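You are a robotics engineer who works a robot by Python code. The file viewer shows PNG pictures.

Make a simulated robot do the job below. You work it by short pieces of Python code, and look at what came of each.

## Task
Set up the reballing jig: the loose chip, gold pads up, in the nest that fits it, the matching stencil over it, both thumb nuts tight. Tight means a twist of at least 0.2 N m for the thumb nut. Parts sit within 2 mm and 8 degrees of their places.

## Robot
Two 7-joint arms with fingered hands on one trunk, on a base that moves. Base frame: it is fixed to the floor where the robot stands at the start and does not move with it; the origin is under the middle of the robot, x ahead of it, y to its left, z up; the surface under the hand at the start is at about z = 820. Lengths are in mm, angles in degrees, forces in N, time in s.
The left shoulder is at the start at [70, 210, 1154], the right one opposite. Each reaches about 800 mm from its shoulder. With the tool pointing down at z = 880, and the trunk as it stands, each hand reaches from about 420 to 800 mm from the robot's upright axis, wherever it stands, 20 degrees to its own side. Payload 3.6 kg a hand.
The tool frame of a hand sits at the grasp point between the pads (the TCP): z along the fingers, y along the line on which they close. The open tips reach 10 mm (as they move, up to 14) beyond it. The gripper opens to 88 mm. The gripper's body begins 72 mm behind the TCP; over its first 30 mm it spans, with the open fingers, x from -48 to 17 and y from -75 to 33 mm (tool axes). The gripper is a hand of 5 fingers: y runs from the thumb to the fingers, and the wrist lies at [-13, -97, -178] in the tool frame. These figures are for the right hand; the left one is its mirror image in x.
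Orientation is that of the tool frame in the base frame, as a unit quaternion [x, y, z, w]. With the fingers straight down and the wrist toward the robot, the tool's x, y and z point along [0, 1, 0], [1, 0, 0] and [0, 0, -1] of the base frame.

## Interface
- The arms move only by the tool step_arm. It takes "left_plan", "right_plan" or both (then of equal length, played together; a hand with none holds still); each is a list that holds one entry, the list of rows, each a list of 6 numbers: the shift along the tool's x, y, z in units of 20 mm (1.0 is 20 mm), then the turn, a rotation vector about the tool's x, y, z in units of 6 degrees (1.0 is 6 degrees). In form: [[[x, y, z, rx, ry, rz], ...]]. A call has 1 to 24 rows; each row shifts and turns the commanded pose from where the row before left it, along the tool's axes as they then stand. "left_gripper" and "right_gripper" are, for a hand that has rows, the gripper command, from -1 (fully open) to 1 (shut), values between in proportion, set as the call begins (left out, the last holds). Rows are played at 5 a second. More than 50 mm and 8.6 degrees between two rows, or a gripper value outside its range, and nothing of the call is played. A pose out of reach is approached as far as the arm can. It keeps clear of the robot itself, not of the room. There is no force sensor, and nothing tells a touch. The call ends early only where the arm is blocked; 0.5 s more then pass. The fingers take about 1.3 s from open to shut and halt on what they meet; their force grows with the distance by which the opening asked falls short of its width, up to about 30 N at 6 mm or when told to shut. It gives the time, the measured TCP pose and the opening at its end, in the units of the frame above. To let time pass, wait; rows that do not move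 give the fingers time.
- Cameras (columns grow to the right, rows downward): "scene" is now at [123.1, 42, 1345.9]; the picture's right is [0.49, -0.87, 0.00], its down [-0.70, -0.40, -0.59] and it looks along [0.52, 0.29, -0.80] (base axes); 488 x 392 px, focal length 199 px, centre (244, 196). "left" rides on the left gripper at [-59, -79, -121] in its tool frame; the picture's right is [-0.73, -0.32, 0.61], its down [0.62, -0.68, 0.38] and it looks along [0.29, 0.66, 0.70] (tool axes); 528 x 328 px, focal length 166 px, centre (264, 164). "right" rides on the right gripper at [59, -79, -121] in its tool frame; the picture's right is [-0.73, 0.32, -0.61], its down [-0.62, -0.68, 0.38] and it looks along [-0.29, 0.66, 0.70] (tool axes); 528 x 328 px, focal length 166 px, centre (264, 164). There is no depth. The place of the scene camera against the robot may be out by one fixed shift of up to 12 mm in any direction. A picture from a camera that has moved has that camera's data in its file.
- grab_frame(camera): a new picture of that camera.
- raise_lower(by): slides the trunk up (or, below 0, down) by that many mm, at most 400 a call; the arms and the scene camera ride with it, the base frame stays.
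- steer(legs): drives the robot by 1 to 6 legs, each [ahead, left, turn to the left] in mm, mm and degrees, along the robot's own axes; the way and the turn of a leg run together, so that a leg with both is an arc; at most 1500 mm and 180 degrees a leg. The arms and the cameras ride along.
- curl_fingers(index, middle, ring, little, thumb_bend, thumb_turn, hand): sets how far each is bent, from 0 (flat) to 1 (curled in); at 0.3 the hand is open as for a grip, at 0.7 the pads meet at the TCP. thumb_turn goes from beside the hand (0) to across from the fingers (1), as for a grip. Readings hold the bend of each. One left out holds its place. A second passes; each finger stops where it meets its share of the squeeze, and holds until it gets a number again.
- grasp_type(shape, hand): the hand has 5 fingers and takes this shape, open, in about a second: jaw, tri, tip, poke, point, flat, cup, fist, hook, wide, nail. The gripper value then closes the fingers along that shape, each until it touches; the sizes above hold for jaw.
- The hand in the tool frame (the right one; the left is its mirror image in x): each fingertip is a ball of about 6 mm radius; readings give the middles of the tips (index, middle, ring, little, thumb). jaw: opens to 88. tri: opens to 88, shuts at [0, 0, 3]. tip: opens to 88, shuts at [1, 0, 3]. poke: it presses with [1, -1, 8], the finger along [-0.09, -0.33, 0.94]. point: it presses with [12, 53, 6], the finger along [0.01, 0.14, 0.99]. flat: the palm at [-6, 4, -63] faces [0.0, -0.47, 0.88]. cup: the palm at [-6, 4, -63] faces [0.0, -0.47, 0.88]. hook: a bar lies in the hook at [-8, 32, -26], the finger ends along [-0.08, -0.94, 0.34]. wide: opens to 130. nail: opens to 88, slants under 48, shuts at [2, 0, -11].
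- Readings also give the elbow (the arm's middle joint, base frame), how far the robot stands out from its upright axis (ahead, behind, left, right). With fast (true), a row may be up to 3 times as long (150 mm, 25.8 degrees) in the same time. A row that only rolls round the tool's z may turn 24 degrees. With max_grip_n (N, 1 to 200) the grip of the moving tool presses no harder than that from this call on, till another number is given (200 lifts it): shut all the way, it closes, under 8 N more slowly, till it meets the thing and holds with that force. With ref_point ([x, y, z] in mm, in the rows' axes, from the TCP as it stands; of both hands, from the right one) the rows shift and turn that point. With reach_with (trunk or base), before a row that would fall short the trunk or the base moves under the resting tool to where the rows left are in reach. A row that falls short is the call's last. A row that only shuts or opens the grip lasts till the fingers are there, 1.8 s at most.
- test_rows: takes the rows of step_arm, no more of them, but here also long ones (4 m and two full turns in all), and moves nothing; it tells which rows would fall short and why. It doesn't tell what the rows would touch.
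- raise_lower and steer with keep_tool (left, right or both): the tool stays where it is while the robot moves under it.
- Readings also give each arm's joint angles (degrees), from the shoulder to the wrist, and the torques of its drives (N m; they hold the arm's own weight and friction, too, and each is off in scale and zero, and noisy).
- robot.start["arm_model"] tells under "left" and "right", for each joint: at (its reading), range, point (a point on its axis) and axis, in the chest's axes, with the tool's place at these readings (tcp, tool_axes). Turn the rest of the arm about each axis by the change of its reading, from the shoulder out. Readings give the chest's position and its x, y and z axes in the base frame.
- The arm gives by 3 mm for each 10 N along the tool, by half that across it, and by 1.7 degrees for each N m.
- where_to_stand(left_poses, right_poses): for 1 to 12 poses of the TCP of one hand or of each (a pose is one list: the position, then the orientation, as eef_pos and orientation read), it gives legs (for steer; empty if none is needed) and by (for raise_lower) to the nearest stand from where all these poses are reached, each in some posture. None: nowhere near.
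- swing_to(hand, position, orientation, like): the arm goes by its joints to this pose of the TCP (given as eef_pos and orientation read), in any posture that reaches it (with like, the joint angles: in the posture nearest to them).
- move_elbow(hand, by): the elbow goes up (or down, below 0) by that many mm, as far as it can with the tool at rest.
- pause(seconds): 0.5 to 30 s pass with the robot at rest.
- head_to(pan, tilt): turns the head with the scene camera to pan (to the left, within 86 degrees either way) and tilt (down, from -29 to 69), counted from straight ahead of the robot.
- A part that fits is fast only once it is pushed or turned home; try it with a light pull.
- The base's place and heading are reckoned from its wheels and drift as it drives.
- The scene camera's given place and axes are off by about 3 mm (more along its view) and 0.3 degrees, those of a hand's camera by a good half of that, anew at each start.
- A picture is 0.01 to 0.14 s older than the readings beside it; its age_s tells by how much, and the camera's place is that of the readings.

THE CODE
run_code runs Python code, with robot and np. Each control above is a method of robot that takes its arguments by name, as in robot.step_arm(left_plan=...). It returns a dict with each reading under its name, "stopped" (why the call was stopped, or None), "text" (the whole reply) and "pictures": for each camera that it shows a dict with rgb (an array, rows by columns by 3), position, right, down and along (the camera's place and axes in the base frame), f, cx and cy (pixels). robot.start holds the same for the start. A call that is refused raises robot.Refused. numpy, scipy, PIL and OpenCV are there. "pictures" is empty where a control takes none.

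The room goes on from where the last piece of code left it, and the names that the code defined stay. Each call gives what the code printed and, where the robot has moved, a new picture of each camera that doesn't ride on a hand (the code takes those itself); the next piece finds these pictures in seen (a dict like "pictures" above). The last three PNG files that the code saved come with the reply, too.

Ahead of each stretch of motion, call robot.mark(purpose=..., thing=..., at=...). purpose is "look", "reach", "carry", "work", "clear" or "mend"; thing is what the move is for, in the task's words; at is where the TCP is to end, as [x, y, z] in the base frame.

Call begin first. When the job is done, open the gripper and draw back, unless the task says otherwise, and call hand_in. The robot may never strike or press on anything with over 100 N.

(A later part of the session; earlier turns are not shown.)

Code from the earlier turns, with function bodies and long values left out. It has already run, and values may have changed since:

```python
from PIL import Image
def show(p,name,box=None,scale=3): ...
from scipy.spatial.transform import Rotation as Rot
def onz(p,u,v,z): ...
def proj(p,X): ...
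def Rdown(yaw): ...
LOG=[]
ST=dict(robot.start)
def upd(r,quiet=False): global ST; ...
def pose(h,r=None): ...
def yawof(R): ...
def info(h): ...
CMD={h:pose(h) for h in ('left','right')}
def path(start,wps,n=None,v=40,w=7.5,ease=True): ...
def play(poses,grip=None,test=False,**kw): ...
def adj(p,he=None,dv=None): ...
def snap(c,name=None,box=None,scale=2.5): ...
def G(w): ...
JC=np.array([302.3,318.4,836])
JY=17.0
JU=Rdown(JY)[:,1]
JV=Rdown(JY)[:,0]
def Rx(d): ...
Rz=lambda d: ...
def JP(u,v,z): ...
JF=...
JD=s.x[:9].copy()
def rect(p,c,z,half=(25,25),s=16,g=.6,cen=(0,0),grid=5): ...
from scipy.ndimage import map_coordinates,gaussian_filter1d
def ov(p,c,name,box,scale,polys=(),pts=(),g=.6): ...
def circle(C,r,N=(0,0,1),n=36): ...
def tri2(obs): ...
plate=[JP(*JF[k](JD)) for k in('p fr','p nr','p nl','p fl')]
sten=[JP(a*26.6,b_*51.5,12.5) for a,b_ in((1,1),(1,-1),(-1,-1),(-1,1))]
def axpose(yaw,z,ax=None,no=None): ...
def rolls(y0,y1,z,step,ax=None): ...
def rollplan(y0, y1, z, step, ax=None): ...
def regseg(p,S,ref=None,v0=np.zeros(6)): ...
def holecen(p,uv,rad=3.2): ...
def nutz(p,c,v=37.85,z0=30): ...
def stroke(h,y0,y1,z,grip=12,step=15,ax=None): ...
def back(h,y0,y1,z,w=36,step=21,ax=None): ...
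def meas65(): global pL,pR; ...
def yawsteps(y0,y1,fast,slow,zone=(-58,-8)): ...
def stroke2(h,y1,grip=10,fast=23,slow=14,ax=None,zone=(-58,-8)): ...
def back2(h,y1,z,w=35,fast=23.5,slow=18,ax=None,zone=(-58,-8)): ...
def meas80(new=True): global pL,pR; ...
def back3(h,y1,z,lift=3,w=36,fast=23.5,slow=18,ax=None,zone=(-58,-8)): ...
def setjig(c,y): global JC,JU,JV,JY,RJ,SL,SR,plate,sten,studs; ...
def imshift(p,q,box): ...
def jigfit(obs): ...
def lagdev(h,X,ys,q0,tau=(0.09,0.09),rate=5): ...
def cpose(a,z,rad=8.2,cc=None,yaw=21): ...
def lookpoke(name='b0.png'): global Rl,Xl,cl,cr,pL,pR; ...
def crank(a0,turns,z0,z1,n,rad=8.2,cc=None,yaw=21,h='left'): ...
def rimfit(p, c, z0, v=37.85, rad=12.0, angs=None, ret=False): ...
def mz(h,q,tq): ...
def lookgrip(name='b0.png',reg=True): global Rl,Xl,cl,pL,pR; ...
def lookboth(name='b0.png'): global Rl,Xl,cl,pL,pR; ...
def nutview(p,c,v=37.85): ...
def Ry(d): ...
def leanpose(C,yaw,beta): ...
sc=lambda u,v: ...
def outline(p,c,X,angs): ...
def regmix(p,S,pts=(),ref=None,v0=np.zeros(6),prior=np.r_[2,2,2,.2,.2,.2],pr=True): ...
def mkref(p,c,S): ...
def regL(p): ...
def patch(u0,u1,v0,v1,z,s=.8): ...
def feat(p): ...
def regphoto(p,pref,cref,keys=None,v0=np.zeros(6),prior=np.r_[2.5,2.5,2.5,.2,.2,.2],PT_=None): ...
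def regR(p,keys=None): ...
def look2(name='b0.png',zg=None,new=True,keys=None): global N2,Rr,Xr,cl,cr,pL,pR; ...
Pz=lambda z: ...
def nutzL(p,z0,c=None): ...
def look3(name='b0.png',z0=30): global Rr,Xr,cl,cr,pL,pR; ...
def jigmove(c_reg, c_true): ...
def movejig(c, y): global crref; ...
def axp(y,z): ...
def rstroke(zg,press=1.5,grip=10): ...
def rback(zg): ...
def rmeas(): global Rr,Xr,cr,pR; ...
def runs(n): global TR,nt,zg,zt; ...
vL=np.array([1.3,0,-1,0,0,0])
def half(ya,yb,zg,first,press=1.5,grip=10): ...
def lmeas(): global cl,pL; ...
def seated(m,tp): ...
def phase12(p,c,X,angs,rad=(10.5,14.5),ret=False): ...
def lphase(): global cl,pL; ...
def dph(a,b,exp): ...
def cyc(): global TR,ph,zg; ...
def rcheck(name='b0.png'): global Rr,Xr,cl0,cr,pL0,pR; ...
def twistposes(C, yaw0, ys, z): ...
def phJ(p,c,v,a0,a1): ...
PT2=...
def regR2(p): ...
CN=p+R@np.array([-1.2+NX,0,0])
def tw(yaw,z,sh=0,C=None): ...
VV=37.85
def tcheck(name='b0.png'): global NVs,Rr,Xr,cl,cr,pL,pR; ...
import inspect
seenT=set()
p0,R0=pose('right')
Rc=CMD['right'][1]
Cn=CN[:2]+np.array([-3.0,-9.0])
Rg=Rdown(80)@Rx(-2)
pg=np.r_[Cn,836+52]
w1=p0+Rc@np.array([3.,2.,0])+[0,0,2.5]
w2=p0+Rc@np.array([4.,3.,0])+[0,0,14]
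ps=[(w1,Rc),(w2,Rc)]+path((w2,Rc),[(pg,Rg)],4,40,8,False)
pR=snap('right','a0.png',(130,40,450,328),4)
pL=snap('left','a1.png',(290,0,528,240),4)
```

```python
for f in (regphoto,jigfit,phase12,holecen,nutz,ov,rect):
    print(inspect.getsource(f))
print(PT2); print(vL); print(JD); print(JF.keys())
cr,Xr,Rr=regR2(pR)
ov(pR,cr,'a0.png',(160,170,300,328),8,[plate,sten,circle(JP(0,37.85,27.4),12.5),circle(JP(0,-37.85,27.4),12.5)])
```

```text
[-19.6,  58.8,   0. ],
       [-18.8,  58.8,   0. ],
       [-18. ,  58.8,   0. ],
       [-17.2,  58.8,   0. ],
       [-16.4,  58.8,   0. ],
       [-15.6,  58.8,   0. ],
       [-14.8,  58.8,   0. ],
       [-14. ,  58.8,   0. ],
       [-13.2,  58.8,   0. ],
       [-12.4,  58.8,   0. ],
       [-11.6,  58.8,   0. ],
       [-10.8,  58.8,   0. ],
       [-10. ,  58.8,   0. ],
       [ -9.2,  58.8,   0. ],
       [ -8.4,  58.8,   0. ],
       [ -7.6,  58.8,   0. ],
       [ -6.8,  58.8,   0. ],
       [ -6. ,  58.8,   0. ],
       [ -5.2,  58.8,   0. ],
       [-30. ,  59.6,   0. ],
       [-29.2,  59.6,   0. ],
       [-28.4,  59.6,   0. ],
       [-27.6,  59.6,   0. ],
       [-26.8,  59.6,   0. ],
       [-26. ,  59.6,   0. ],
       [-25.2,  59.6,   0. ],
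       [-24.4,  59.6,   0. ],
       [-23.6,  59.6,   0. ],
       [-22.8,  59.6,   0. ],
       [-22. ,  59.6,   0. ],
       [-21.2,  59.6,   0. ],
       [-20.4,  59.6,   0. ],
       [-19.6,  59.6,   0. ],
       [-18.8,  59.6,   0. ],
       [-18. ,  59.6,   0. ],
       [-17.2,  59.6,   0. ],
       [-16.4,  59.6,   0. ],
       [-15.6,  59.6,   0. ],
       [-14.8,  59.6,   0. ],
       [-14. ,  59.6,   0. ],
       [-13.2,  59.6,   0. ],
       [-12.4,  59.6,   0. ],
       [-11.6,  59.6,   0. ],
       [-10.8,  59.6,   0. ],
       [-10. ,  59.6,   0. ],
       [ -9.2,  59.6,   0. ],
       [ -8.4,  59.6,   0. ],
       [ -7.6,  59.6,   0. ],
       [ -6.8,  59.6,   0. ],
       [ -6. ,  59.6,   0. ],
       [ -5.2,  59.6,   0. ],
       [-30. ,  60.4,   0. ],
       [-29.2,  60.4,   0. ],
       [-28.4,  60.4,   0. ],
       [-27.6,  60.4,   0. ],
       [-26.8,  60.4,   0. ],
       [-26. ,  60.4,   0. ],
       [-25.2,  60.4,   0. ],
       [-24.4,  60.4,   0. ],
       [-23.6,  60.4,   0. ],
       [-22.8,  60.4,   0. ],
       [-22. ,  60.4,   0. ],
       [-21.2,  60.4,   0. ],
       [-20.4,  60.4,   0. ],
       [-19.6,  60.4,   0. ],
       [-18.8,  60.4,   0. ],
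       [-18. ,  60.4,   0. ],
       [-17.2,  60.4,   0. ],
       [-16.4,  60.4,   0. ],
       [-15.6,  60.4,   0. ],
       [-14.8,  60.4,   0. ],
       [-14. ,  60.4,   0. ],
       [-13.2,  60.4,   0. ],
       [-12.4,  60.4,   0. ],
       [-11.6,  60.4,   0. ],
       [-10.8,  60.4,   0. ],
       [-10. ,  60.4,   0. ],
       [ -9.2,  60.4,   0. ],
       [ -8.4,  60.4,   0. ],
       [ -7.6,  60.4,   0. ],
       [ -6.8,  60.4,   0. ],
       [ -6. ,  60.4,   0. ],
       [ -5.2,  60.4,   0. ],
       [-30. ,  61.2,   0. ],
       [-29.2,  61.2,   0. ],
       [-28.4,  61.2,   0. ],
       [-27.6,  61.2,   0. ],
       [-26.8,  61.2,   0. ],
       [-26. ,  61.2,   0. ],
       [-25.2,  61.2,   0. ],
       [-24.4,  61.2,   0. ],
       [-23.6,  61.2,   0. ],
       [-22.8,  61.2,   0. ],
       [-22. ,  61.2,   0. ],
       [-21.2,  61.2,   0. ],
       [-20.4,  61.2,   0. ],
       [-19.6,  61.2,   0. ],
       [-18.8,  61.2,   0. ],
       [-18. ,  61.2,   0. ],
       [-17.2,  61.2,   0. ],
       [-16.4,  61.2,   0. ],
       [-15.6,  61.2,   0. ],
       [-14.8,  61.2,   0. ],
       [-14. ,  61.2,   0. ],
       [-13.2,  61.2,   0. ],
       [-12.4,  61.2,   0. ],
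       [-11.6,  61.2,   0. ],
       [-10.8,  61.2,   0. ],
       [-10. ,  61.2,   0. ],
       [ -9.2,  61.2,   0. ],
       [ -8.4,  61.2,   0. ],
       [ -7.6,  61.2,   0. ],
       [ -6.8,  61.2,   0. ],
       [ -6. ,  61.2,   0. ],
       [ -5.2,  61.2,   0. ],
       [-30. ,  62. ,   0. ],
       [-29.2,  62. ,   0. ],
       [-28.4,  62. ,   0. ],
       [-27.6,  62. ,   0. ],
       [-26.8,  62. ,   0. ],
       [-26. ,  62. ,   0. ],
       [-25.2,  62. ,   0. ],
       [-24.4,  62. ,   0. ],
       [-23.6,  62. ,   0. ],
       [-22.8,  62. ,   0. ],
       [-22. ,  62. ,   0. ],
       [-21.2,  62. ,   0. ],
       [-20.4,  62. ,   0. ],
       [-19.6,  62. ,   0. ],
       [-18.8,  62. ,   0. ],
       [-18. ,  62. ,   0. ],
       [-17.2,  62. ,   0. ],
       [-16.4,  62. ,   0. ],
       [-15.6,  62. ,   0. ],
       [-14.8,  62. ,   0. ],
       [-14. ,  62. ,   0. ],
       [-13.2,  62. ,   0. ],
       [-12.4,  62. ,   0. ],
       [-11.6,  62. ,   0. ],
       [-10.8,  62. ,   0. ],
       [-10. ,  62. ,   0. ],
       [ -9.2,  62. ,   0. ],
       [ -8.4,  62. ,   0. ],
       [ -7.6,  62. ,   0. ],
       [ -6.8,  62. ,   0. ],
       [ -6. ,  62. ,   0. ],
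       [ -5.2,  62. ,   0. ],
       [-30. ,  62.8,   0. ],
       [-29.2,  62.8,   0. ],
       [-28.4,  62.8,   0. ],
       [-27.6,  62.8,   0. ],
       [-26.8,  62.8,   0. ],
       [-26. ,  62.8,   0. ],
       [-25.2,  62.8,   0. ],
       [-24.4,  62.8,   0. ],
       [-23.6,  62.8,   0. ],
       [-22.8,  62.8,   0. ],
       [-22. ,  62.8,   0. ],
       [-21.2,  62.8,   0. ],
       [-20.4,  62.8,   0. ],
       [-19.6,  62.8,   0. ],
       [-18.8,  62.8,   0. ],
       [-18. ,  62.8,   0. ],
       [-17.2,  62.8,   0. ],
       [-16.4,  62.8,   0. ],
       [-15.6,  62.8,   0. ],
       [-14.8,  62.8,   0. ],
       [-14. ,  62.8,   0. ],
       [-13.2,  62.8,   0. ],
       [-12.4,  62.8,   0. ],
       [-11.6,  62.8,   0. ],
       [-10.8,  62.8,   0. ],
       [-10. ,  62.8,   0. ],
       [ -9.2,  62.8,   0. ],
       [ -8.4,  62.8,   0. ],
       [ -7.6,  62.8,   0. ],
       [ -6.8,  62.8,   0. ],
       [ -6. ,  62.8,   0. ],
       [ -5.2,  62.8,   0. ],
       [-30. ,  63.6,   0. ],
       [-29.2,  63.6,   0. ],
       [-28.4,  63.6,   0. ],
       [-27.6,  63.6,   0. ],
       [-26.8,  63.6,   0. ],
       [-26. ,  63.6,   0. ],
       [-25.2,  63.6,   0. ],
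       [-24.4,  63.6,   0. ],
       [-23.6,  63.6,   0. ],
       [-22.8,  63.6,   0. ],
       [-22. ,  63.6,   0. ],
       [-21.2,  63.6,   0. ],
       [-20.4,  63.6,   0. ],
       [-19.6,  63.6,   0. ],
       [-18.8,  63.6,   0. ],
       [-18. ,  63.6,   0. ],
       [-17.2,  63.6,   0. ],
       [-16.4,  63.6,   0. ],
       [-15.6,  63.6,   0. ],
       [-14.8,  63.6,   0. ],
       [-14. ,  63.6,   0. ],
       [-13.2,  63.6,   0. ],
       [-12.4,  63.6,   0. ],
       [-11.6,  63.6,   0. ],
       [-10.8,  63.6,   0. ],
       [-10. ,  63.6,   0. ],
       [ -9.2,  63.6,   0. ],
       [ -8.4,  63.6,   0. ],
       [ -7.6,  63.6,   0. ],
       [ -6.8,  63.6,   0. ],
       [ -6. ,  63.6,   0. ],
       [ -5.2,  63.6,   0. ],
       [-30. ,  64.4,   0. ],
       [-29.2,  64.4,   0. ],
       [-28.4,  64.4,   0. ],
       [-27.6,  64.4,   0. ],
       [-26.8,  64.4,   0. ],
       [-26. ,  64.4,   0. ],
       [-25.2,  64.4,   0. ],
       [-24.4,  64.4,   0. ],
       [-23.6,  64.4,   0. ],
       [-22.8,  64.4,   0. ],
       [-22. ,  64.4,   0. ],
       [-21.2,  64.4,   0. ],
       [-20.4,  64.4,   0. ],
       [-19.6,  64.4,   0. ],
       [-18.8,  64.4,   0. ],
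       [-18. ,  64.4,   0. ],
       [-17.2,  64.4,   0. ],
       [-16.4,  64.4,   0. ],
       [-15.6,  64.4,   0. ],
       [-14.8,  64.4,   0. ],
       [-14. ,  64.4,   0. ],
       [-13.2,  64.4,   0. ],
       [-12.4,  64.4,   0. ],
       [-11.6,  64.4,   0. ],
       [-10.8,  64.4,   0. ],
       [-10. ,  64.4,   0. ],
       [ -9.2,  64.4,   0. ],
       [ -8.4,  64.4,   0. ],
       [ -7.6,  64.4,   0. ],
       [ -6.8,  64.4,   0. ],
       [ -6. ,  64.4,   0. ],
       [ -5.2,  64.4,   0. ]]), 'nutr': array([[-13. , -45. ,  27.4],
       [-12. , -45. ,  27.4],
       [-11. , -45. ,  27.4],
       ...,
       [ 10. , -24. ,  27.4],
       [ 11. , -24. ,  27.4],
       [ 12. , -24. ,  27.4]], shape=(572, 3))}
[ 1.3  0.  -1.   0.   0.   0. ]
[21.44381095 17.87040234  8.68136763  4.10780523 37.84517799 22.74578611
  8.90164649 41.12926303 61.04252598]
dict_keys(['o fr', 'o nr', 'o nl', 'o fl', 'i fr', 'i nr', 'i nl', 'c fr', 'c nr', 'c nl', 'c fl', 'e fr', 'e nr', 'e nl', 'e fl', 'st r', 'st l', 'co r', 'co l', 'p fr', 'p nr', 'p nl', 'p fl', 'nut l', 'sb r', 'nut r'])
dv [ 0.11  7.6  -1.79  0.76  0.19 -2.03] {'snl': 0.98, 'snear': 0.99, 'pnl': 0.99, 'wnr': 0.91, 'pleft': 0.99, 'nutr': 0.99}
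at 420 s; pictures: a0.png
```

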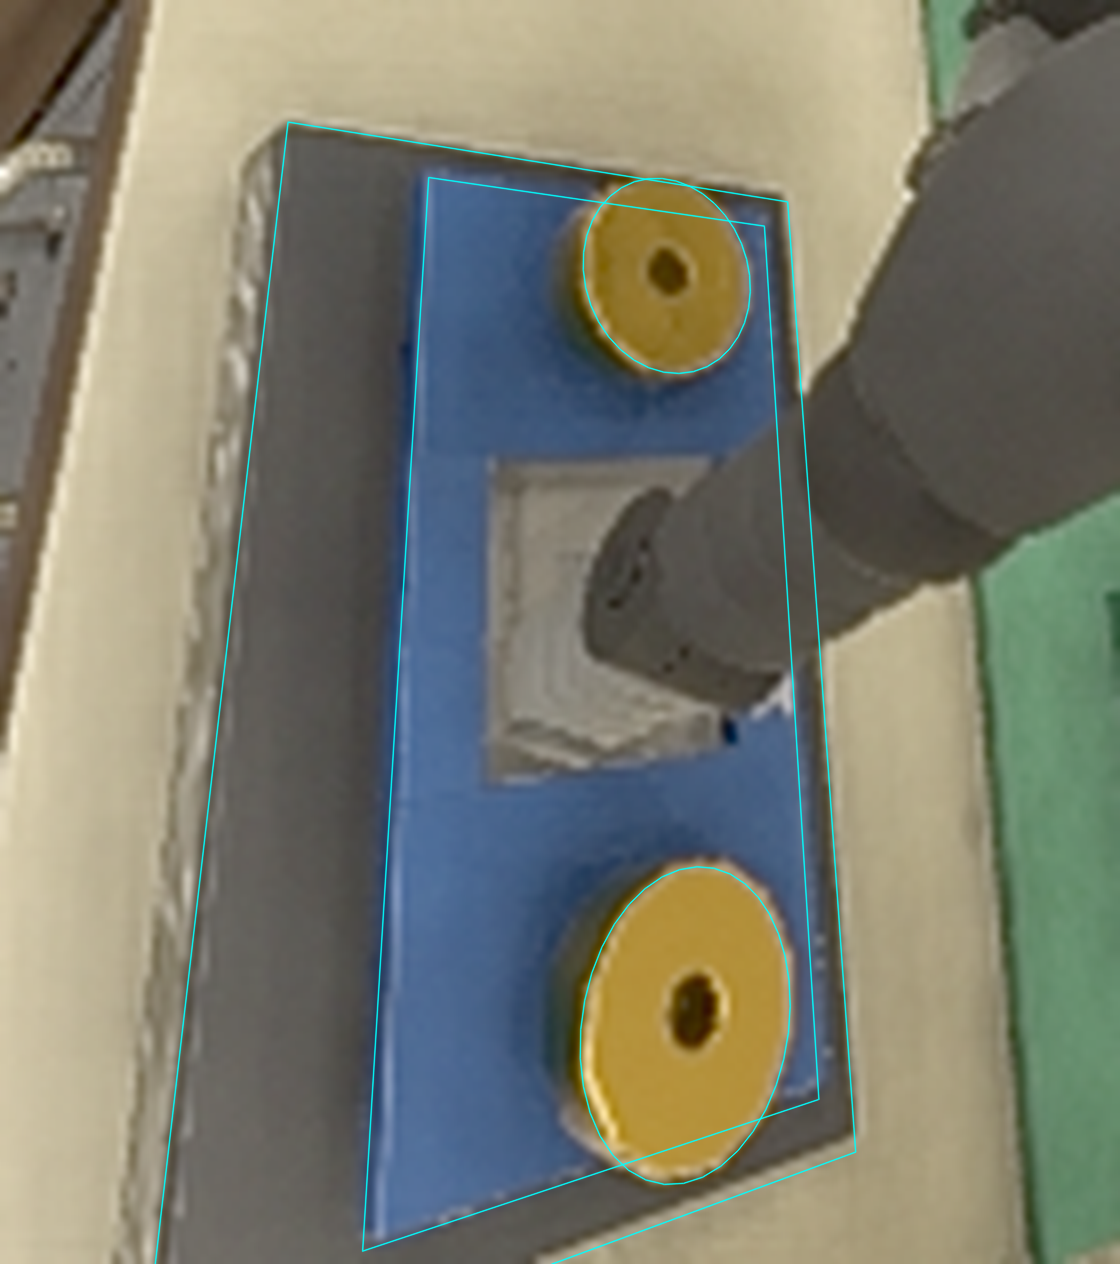

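```python
JCold,JYold=JC.copy(),JY
def relock(p,off=(-1.5,0.0),n=3):
    for it in range(n):
        c,X,R=regR2(p)
        dy=yawof(p['tool'][1])-yawof(R)
        D=Rz(dy);Xt=p['tool'][0]+np.r_[off,0]
        c2=Xt+D@(JC-X);movejig(c2,JY+dy)
    return regR2(p)
cr,Xr,Rr=relock(pR)
print(JC,JY,'moved',JC-JCold,'from start',JC[:2]-np.array([302.3,318.4]))
ov(pR,cr,'a0.png',(160,170,300,328),8,[plate,sten,circle(JP(0,37.85,27.4),12.5),circle(JP(0,-37.85,27.4),12.5),circle(JP(0,-37.85,20.4),12.5)])
cl=adj(pL,None,vL)
ov(pL,cl,'a1.png',(350,0,528,180),6,[plate,sten,circle(JP(0,37.85,27.4),12.5),circle(JP(0,-37.85,27.4),12.5),circle(JP(0,-37.85,20.4),12.5),circle(JP(0,37.85,20.4),12.5)])
print('nut in tool',(Rr.T@(JP(0,VV,27.4)-Xr)).round(2))
```

```text
dv [ 0.11  7.6  -1.79  0.76  0.19 -2.03] {'snl': 0.98, 'snear': 0.99, 'pnl': 0.99, 'wnr': 0.91, 'pleft': 0.99, 'nutr': 0.99}
dv [-1.36  0.32 -1.75  0.2   0.07 -0.68] {'snl': 0.99, 'snear': 0.99, 'pnl': 1.0, 'wnr': 0.91, 'pleft': 0.99, 'nutr': 0.99}
dv [-1.44  0.11 -1.76  0.04  0.01 -0.23] {'snl': 0.99, 'snear': 0.99, 'pnl': 1.0, 'wnr': 0.92, 'pleft': 0.99, 'nutr': 0.99}
dv [-1.49 -0.03 -1.66 -0.02  0.01 -0.08] {'snl': 0.99, 'snear': 0.99, 'pnl': 1.0, 'wnr': 0.92, 'pleft': 0.99, 'nutr': 0.99}
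[294.69389974 301.59355856 836.        ] 18.959359378337506 moved [ 0.04003081 -7.42384539  0.        ] from start [ -7.60610026 -16.80644144]
nut in tool [-0.34 -0.87 24.22]
at 420 s; pictures: a0.png, a1.png
```

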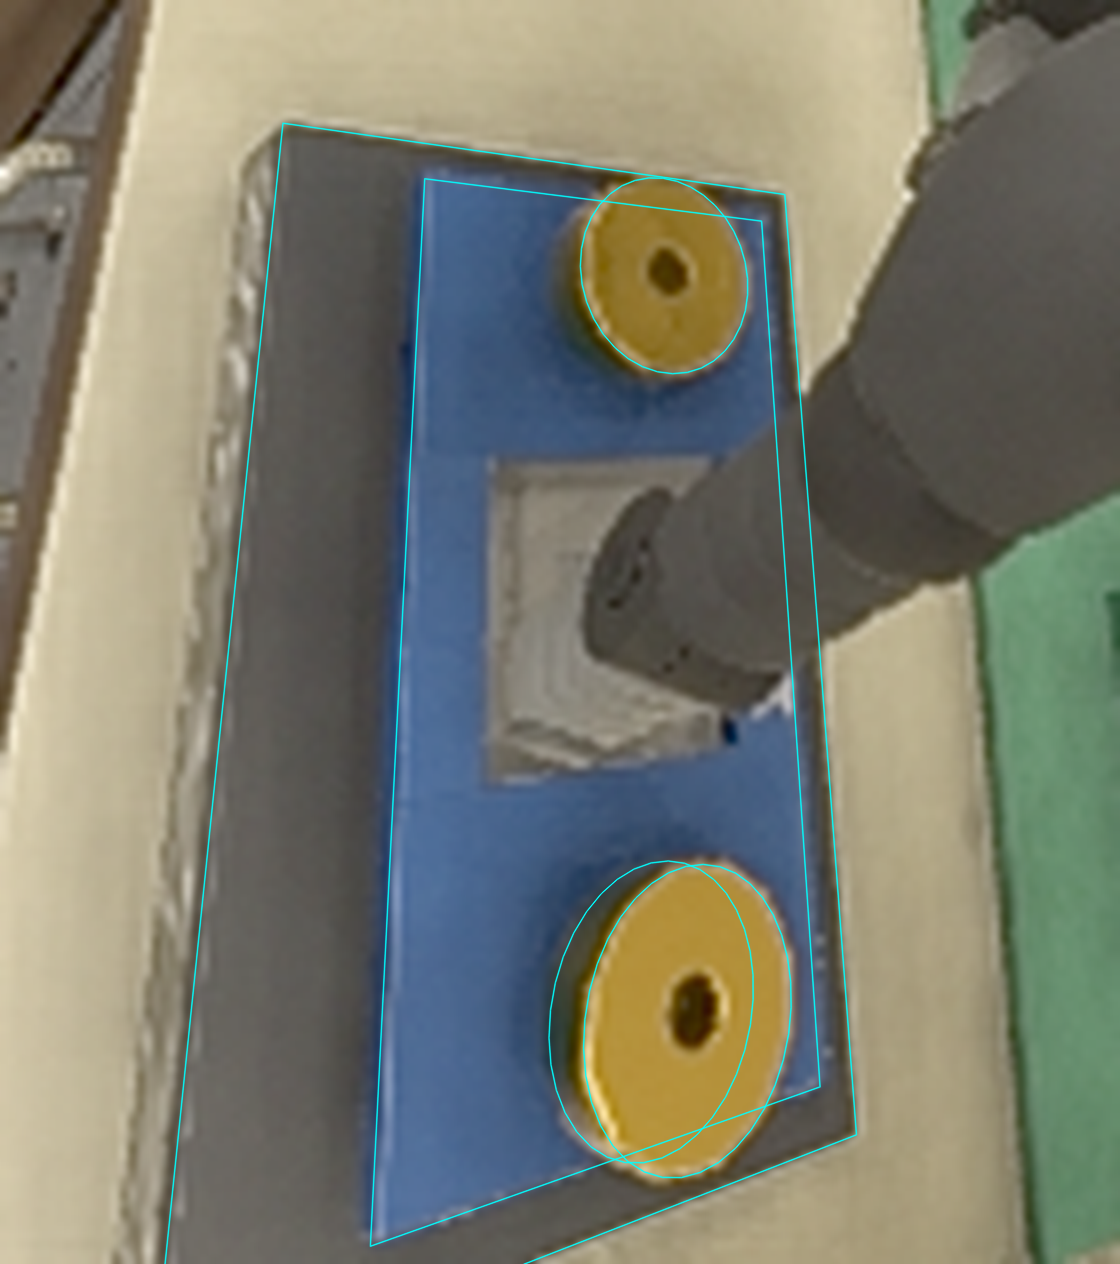

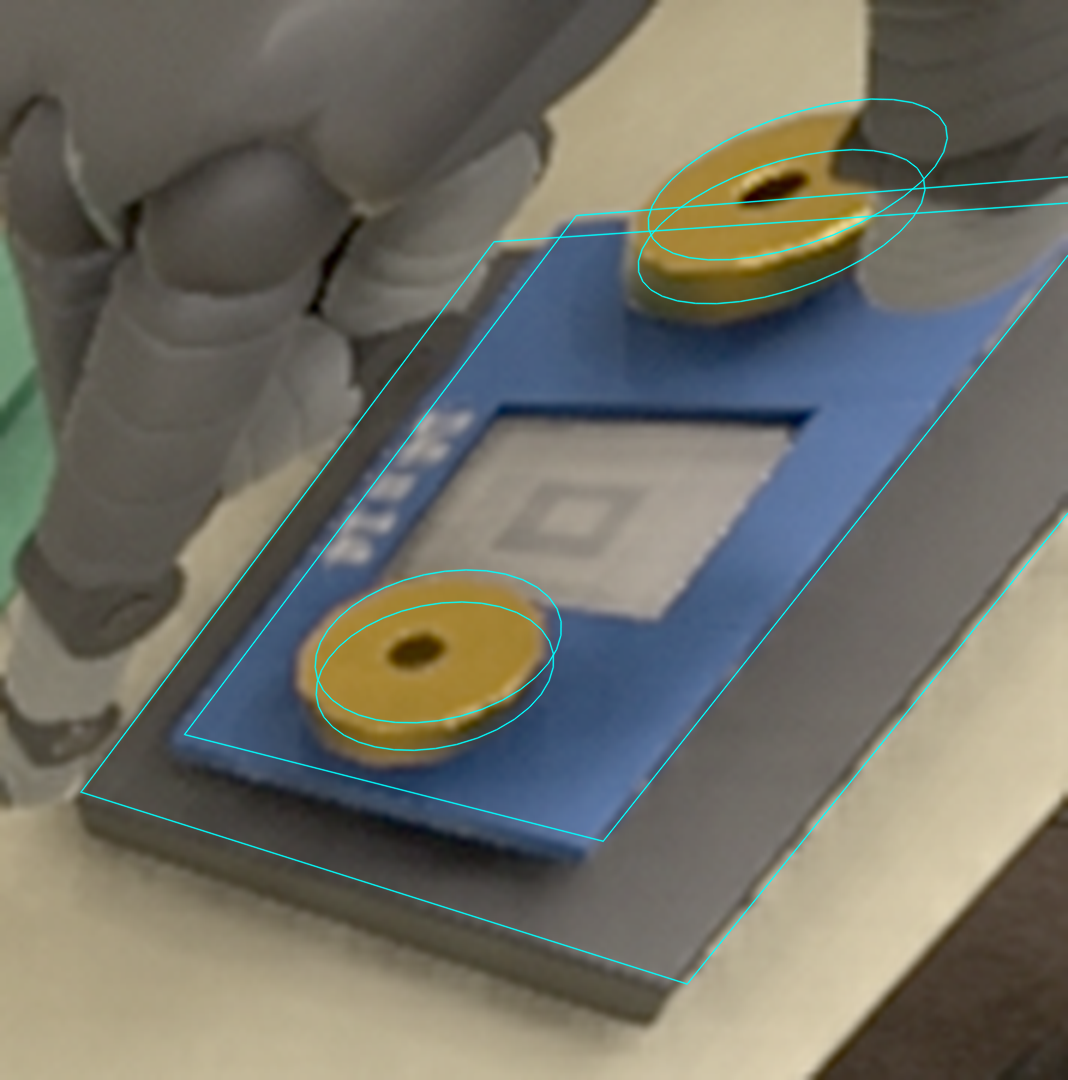

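```python
pR2=snap('right');pL2=snap('left')
for p in (pR,pR2):
    print('R cam left nut',phJ(p,cr,37.85,0,360),phJ(p,cr,37.85,-90,120),' right nut',phJ(p,cr,-37.6,0,360),phJ(p,cr,-37.6,-90,120))
Image.fromarray(np.concatenate([rect(pR,cr,27.4,(18,18),20,.7,(0,37.85),100),rect(pR,cr,27.4,(18,18),20,.7,(0,-37.85),100)],1)).save('a0.png')
```

```text
R cam left nut (np.float64(10.8), np.float64(0.11)) (np.float64(9.9), np.float64(0.14))  right nut (np.float64(10.8), np.float64(0.1)) (np.float64(8.2), np.float64(0.11))
R cam left nut (np.float64(9.6), np.float64(0.12)) (np.float64(10.2), np.float64(0.13))  right nut (np.float64(10.8), np.float64(0.11)) (np.float64(8.0), np.float64(0.12))
at 422 s; pictures: a0.png
```

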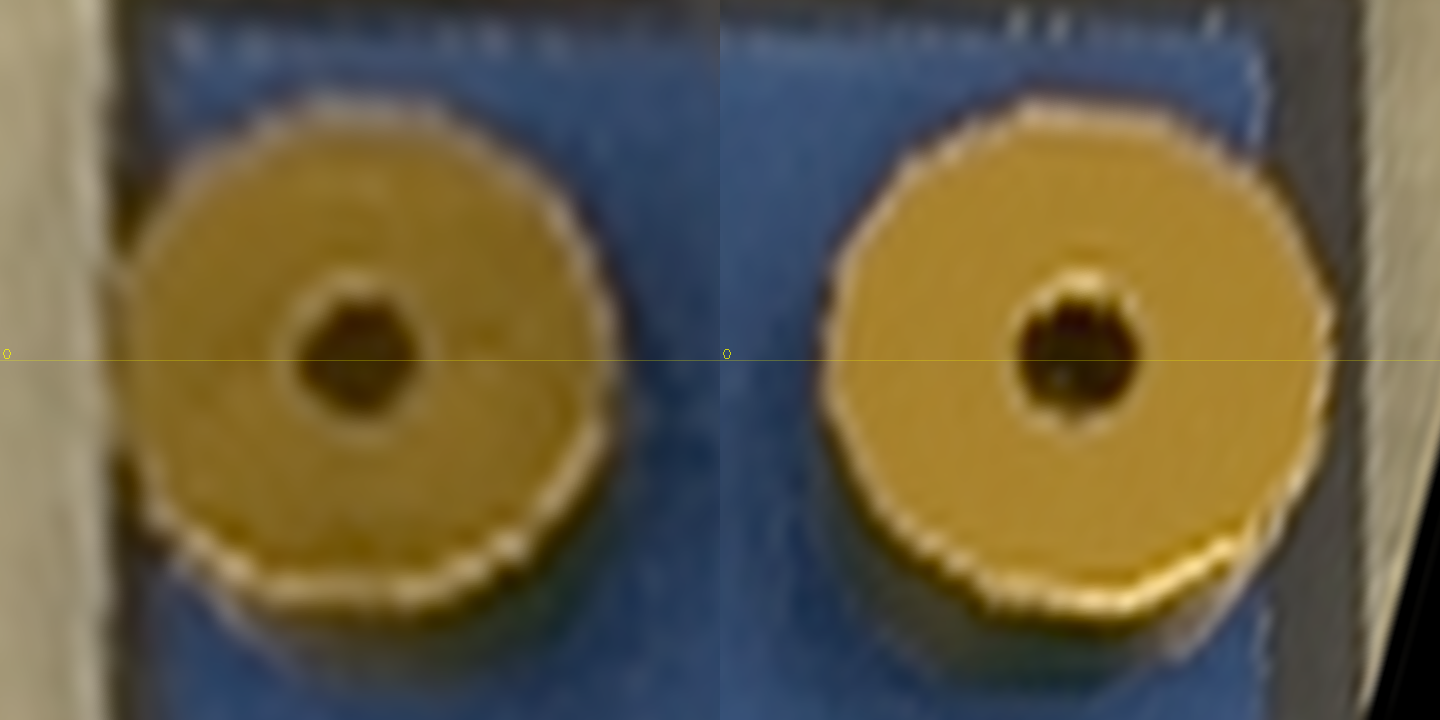

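```python
CN=np.array([282.6,336.7,0]);NX=0.0
pg=tw(80,26.3,0)
robot.mark(purpose='reach',thing='thumb nut',at=[float(x) for x in pg[0]])
r=play({'right':[tw(80,z,0) for z in (49,44,38,32,28,26.3)]},{'right':G(40)},max_grip_n=30)
pLt=snap('left');NVs=[];vL=np.array([3.6,2.0,-1,0,0,0]);cl=adj(pLt,None,vL)
tips_i=[0,4]
def tcheck2(name='b0.png'):
    global pR,pL,cr,Xr,Rr
    pR=snap('right');pL=snap('left');cr,Xr,Rr=regR2(pR)
    m=mz('right',ST['right_joint angles'],ST['right_joint torques'])
    print('t',ST['time'],'Mz',m,'Fx %.1f'%(m[1][1]/.178),'yawerr %.2f'%(yawof(pose('right')[1])-yawof(CMD['right'][1])),'tips',np.array(ST['right_fingertips'])[tips_i].tolist(),'bend',ST['right_bend'])
    print('nut in tool',(Rr.T@(JP(0,VV,27.4)-Xr)).round(2),'jig yaw vs hand',round(yawof(pR['tool'][1])-yawof(Rr),2),'left pic shift',imshift(pLt,pL,(440,150,480,185)))
    NVs.append(np.concatenate([rect(pR,cr,27.4,(22,22),10,.7,(0,VV),100),rect(pL,cl,27.4,(22,22),10,.7,(0,VV),100)],0))
    Image.fromarray(np.concatenate(NVs[-4:],1)).save(name)
tcheck2();show(pL,'a1.png',(360,40,500,180),7)
```

```text
right err [-0.2 -0.3 -0.5] [ 0.08  0.06 -0.1 ] w 39.8
dv [-1.69 -1.01 -0.04 -0.47 -0.21 -0.48] {'snl': 0.92, 'snear': 0.99, 'pnl': 0.99, 'wnr': 0.98, 'pleft': 0.96, 'nutr': 0.98}
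t 424.5 Mz (-0.04, array([-0.48, -0.03,  0.01])) Fx -0.2 yawerr -0.10 tips [[1.8, 26.6, 4.1], [0.5, -25.8, 1.9]] bend [0.52, 0.93, 0.95, 0.96, 0.52, 1.0]
nut in tool [-0.43  0.5  -2.25] jig yaw vs hand 0.47 left pic shift (array([-0.  ,  0.02], dtype=float32), 1.0)
at 425 s; pictures: scene, b0.png, a1.png
```

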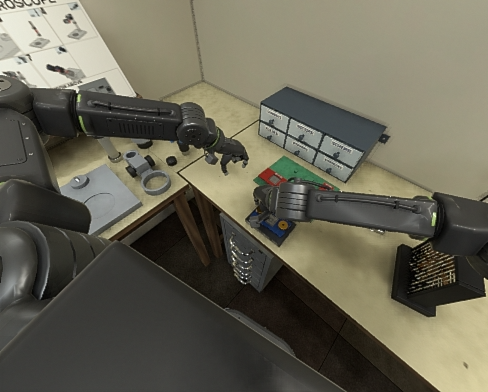

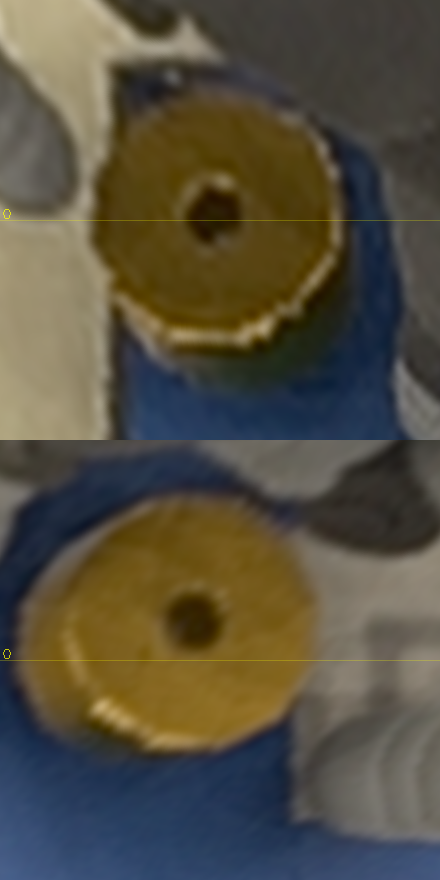

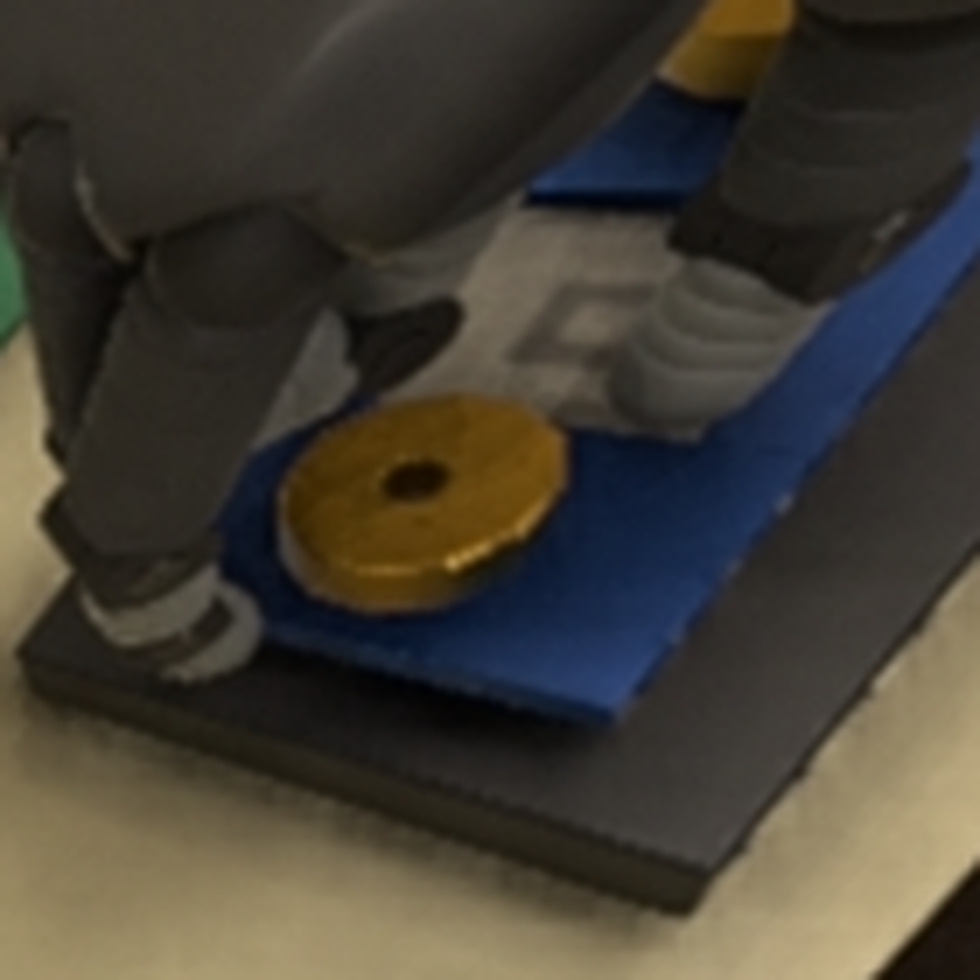

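```python
robot.mark(purpose='work',thing='thumb nut',at=[float(x) for x in tw(74,26.3,1.0)[0]])
r=play({'right':[tw(80,26.3,0)]*4+[tw(77,26.3,0.5),tw(74,26.3,1.0)]},{'right':G(13)},max_grip_n=30)
tcheck2();show(pL,'a1.png',(360,40,500,180),7)
```

```text
right err [-1.9 -0.4 -0.8] [0.01 0.28 0.13] w 18.2
dv [-1.2   0.   -0.17  0.04 -0.05 -0.17] {'snl': 0.98, 'snear': 0.98, 'pnl': 0.99, 'wnr': 0.97, 'pleft': 1.0, 'nutr': 0.98}
t 426.8 Mz (0.117, array([-0.13, -0.72,  0.52])) Fx -4.0 yawerr 0.12 tips [[0.7, 15.0, 2.5], [-0.2, -14.9, 1.6]] bend [0.61, 0.99, 1.0, 1.0, 0.61, 1.0]
nut in tool [-2.12  0.31 -2.88] jig yaw vs hand 0.16 left pic shift (array([ 0.35, -0.57], dtype=float32), 0.986)
at 427 s; pictures: scene, b0.png, a1.png
```

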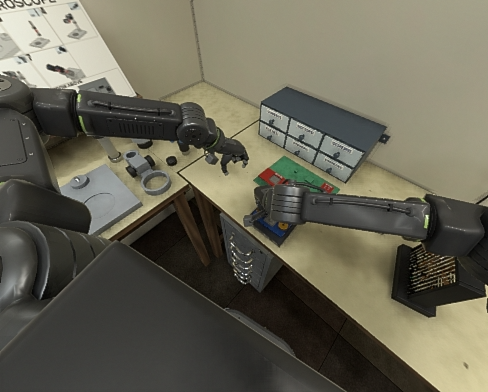

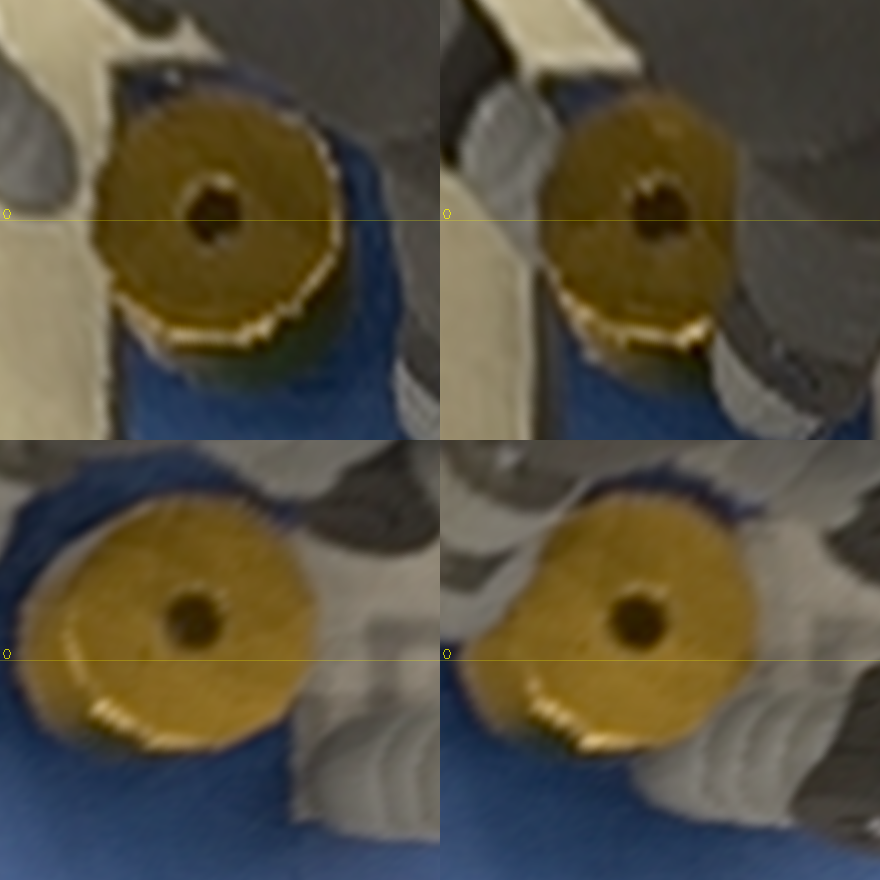

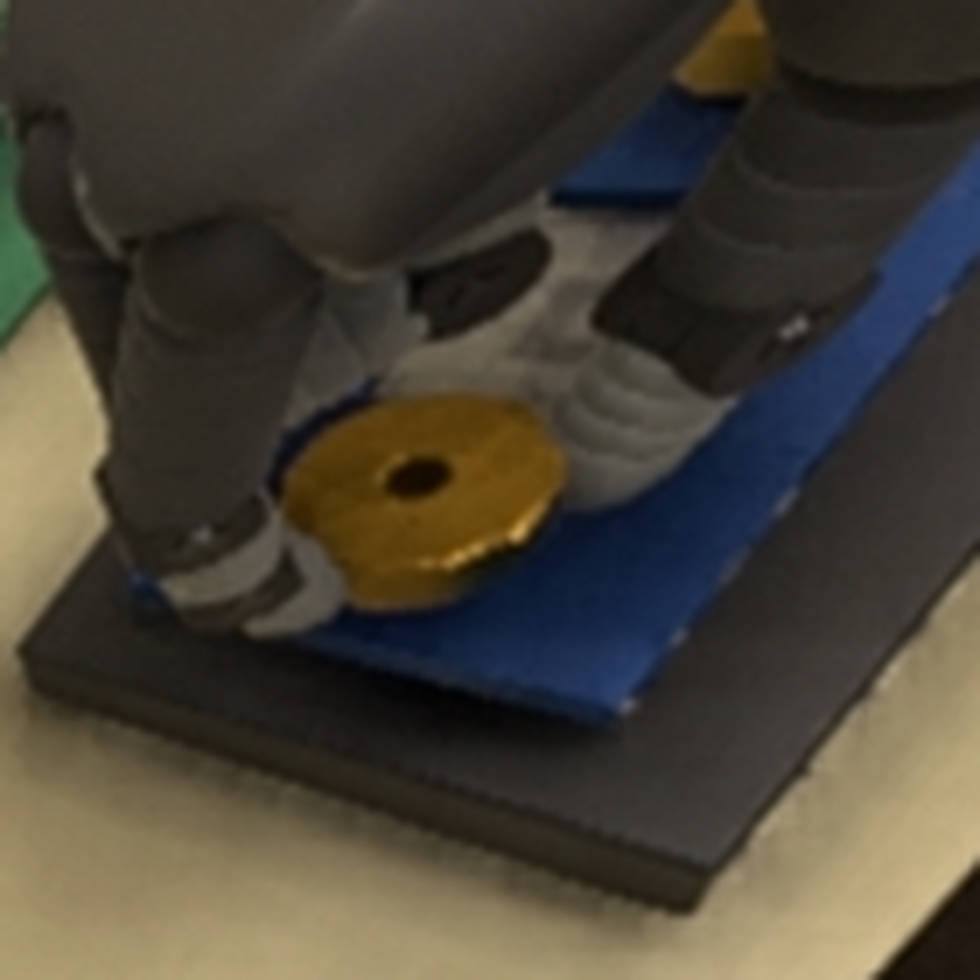

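```python
def topim(p,guess,s=16,half=14):
    c=adj(p,None,vL);uv=holecen(p,np.array(guess,float),rad=4.5)
    X=onz(c,uv,836+27.4)
    g=np.arange(-half,half,1/s);U,V=np.meshgrid(g,g)
    P=X+(-V[...,None])*JU+(-U[...,None])*JV
    q=proj(c,P.reshape(-1,3)).reshape(U.shape+(2,))
    im=p['rgb'].astype(float);im=im[...,0]+im[...,1]
    o=map_coordinates(im,[q[...,1]-.5,q[...,0]-.5],order=3)
    r=np.hypot(U,V);m=np.median(o[(r>5)&(r<10)])
    return o/m,uv
Ls=[p for p in LOG if p['cam']=='left' and p['st'].get('time',0)>404]
print([(p['st']['time']) for p in Ls])
ims=[]
for p in Ls:
    t=p['st']['time']
    if 411<t<416: continue
    guess=(419.5,108.5) if t>416 else None
    if guess is None:
        c0=adj(p,None,np.array([1.3,0,-1,0,0,0]));guess=proj(c0,JCold+Rz(JYold)@np.array([0,37.85,27.4]))
    o,uv=topim(p,guess);print(t,uv.round(2));ims.append(np.clip(128+(o-1)*700,0,255).astype(np.uint8))
ims=ims[-8:]
while len(ims)%4: ims.append(ims[-1]*0)
Image.fromarray(np.concatenate([np.concatenate(ims[i:i+4],1) for i in range(0,len(ims),4)],0)).save('a0.png')
```

```text
[406.5, 410.6, 410.6, 412.0, 412.9, 413.9, 413.9, 415.0, 415.0, 417.8, 417.8, 424.5, 424.5, 426.8]
Traceback (most recent call last):
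  File "code186", line 20, in <module>
    o,uv=topim(p,guess);print(t,uv.round(2));ims.append(np.clip(128+(o-1)*700,0,255).astype(np.uint8))
         ~~~~~^^^^^^^^^
  File "code186", line 3, in topim
    X=onz(c,uv,836+27.4)
TypeError: onz() missing 1 required positional argument: 'z'
at 427 s; pictures: none, as the robot has not moved
```

```python
def topim(p,guess,s=16,half=14):
    c=adj(p,None,vL);uv=holecen(p,np.array(guess,float),rad=4.5)
    X=onz(c,uv[0],uv[1],836+27.4)
    g=np.arange(-half,half,1/s);U,V=np.meshgrid(g,g)
    P=X+(-V[...,None])*JU+(-U[...,None])*JV
    q=proj(c,P.reshape(-1,3)).reshape(U.shape+(2,))
    im=p['rgb'].astype(float);im=im[...,0]+im[...,1]
    o=map_coordinates(im,[q[...,1]-.5,q[...,0]-.5],order=3)
    r=np.hypot(U,V);m=np.median(o[(r>5)&(r<10)])
    return o/m,uv
ims=[];TO=[]
for p in Ls:
    t=p['st']['time']
    if 411<t<416: continue
    guess=(419.5,108.5) if t>416 else None
    if guess is None:
        c0=adj(p,None,np.array([1.3,0,-1,0,0,0]));guess=proj(c0,JCold+Rz(JYold)@np.array([0,37.85,27.4]))
    o,uv=topim(p,guess);print(t,uv.round(2));ims.append(np.clip(128+(o-1)*700,0,255).astype(np.uint8));TO.append(o)
ims=ims[-8:]
while len(ims)%4: ims.append(ims[-1]*0)
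Image.fromarray(np.concatenate([np.concatenate(ims[i:i+4],1) for i in range(0,len(ims),4)],0)).save('a0.png')
```

```text
406.5 [408.19 114.17]
410.6 [403.91 117.87]
410.6 [403.91 117.8 ]
417.8 [419.39 108.67]
417.8 [419.43 108.67]
424.5 [419.3 108.7]
424.5 [419.29 108.72]
426.8 [419.8  108.31]
at 427 s; pictures: a0.png
```

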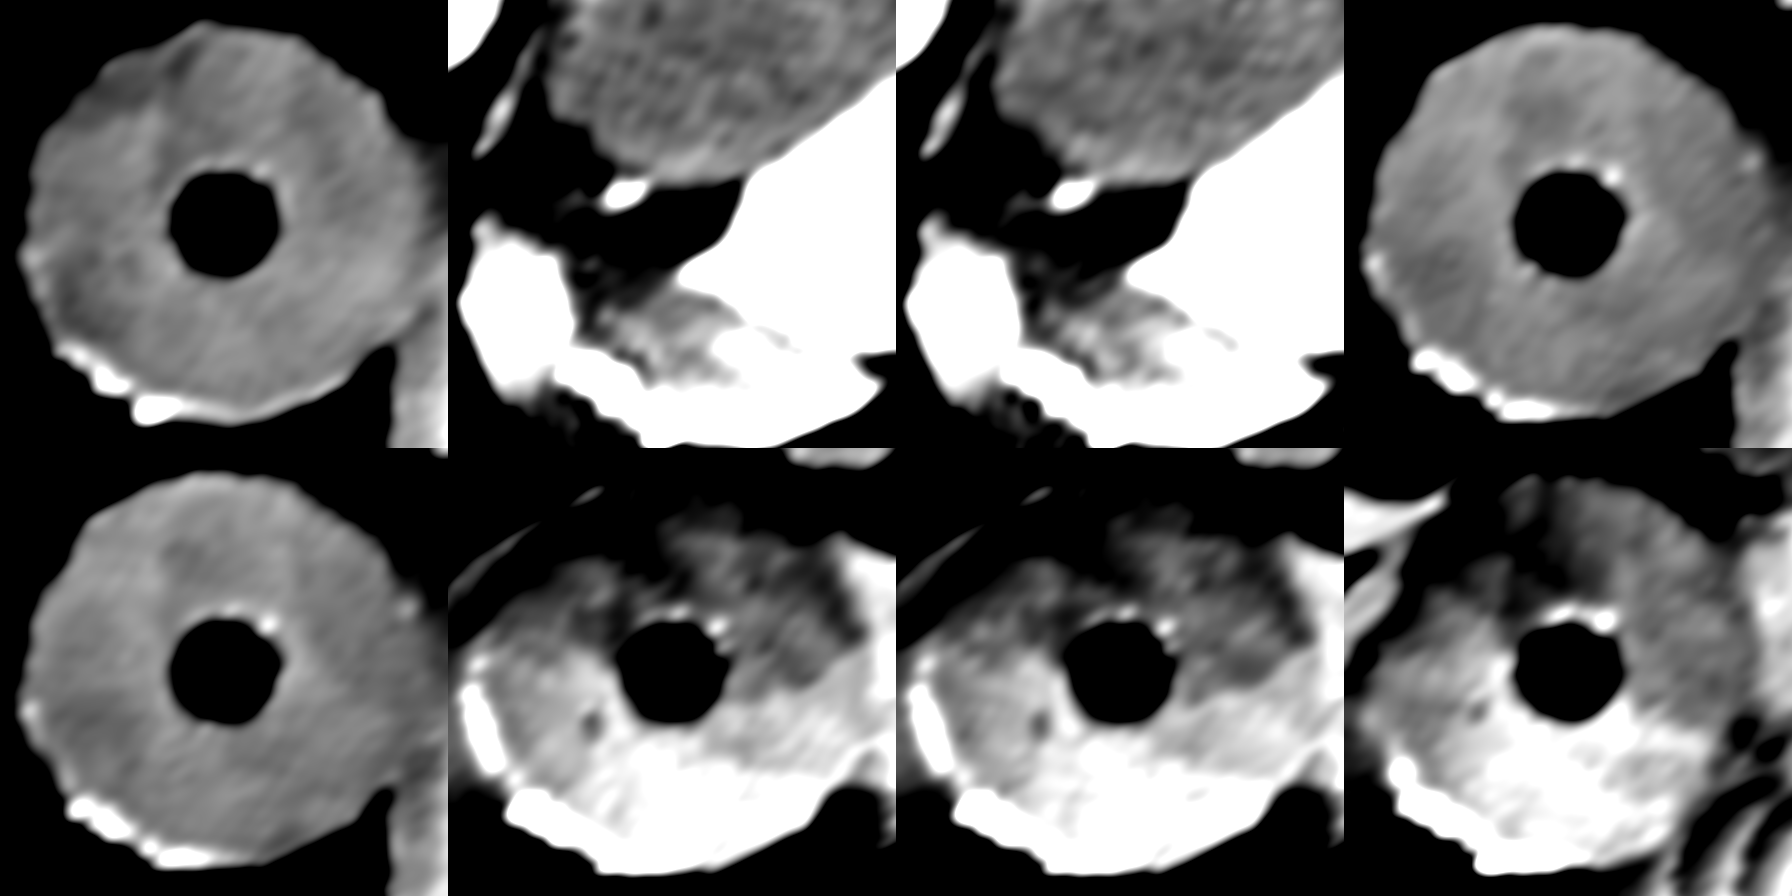

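```python
def phL(p,arcs):
    c=adj(p,None,vL);uv=holecen(p,np.array((419.5,108.5)),rad=4.5);X=onz(c,uv[0],uv[1],836+27.4)
    return [(lambda a:(round((a[0]-JY)%30,1),a[1]))(phase12(p,c,X,np.arange(a0,a1,2.))) for a0,a1 in arcs]
r=play({'right':[tw(71.5,26.3,1.7),tw(69,26.3,2.3)]})
tcheck2();show(pL,'a1.png',(360,40,500,180),7)
```

```text
right err [-1.8 -0.2 -1. ] [0.34 0.07 0.14] w 17.3
dv [ 0.07  1.33 -1.39  0.27 -0.04 -0.22] {'snl': 0.98, 'snear': 0.98, 'pnl': 0.98, 'wnr': 0.95, 'pleft': 0.99, 'nutr': 0.98}
t 427.9 Mz (0.069, array([-0.39, -1.06,  0.68])) Fx -6.0 yawerr 0.13 tips [[0.7, 15.0, 2.5], [-0.2, -14.9, 1.6]] bend [0.61, 1.0, 1.0, 1.0, 0.61, 1.0]
nut in tool [-2.67 -0.29 -2.91] jig yaw vs hand 0.22 left pic shift (array([ 0.2 , -0.71], dtype=float32), 0.989)
at 428 s; pictures: scene, b0.png, a1.png
```

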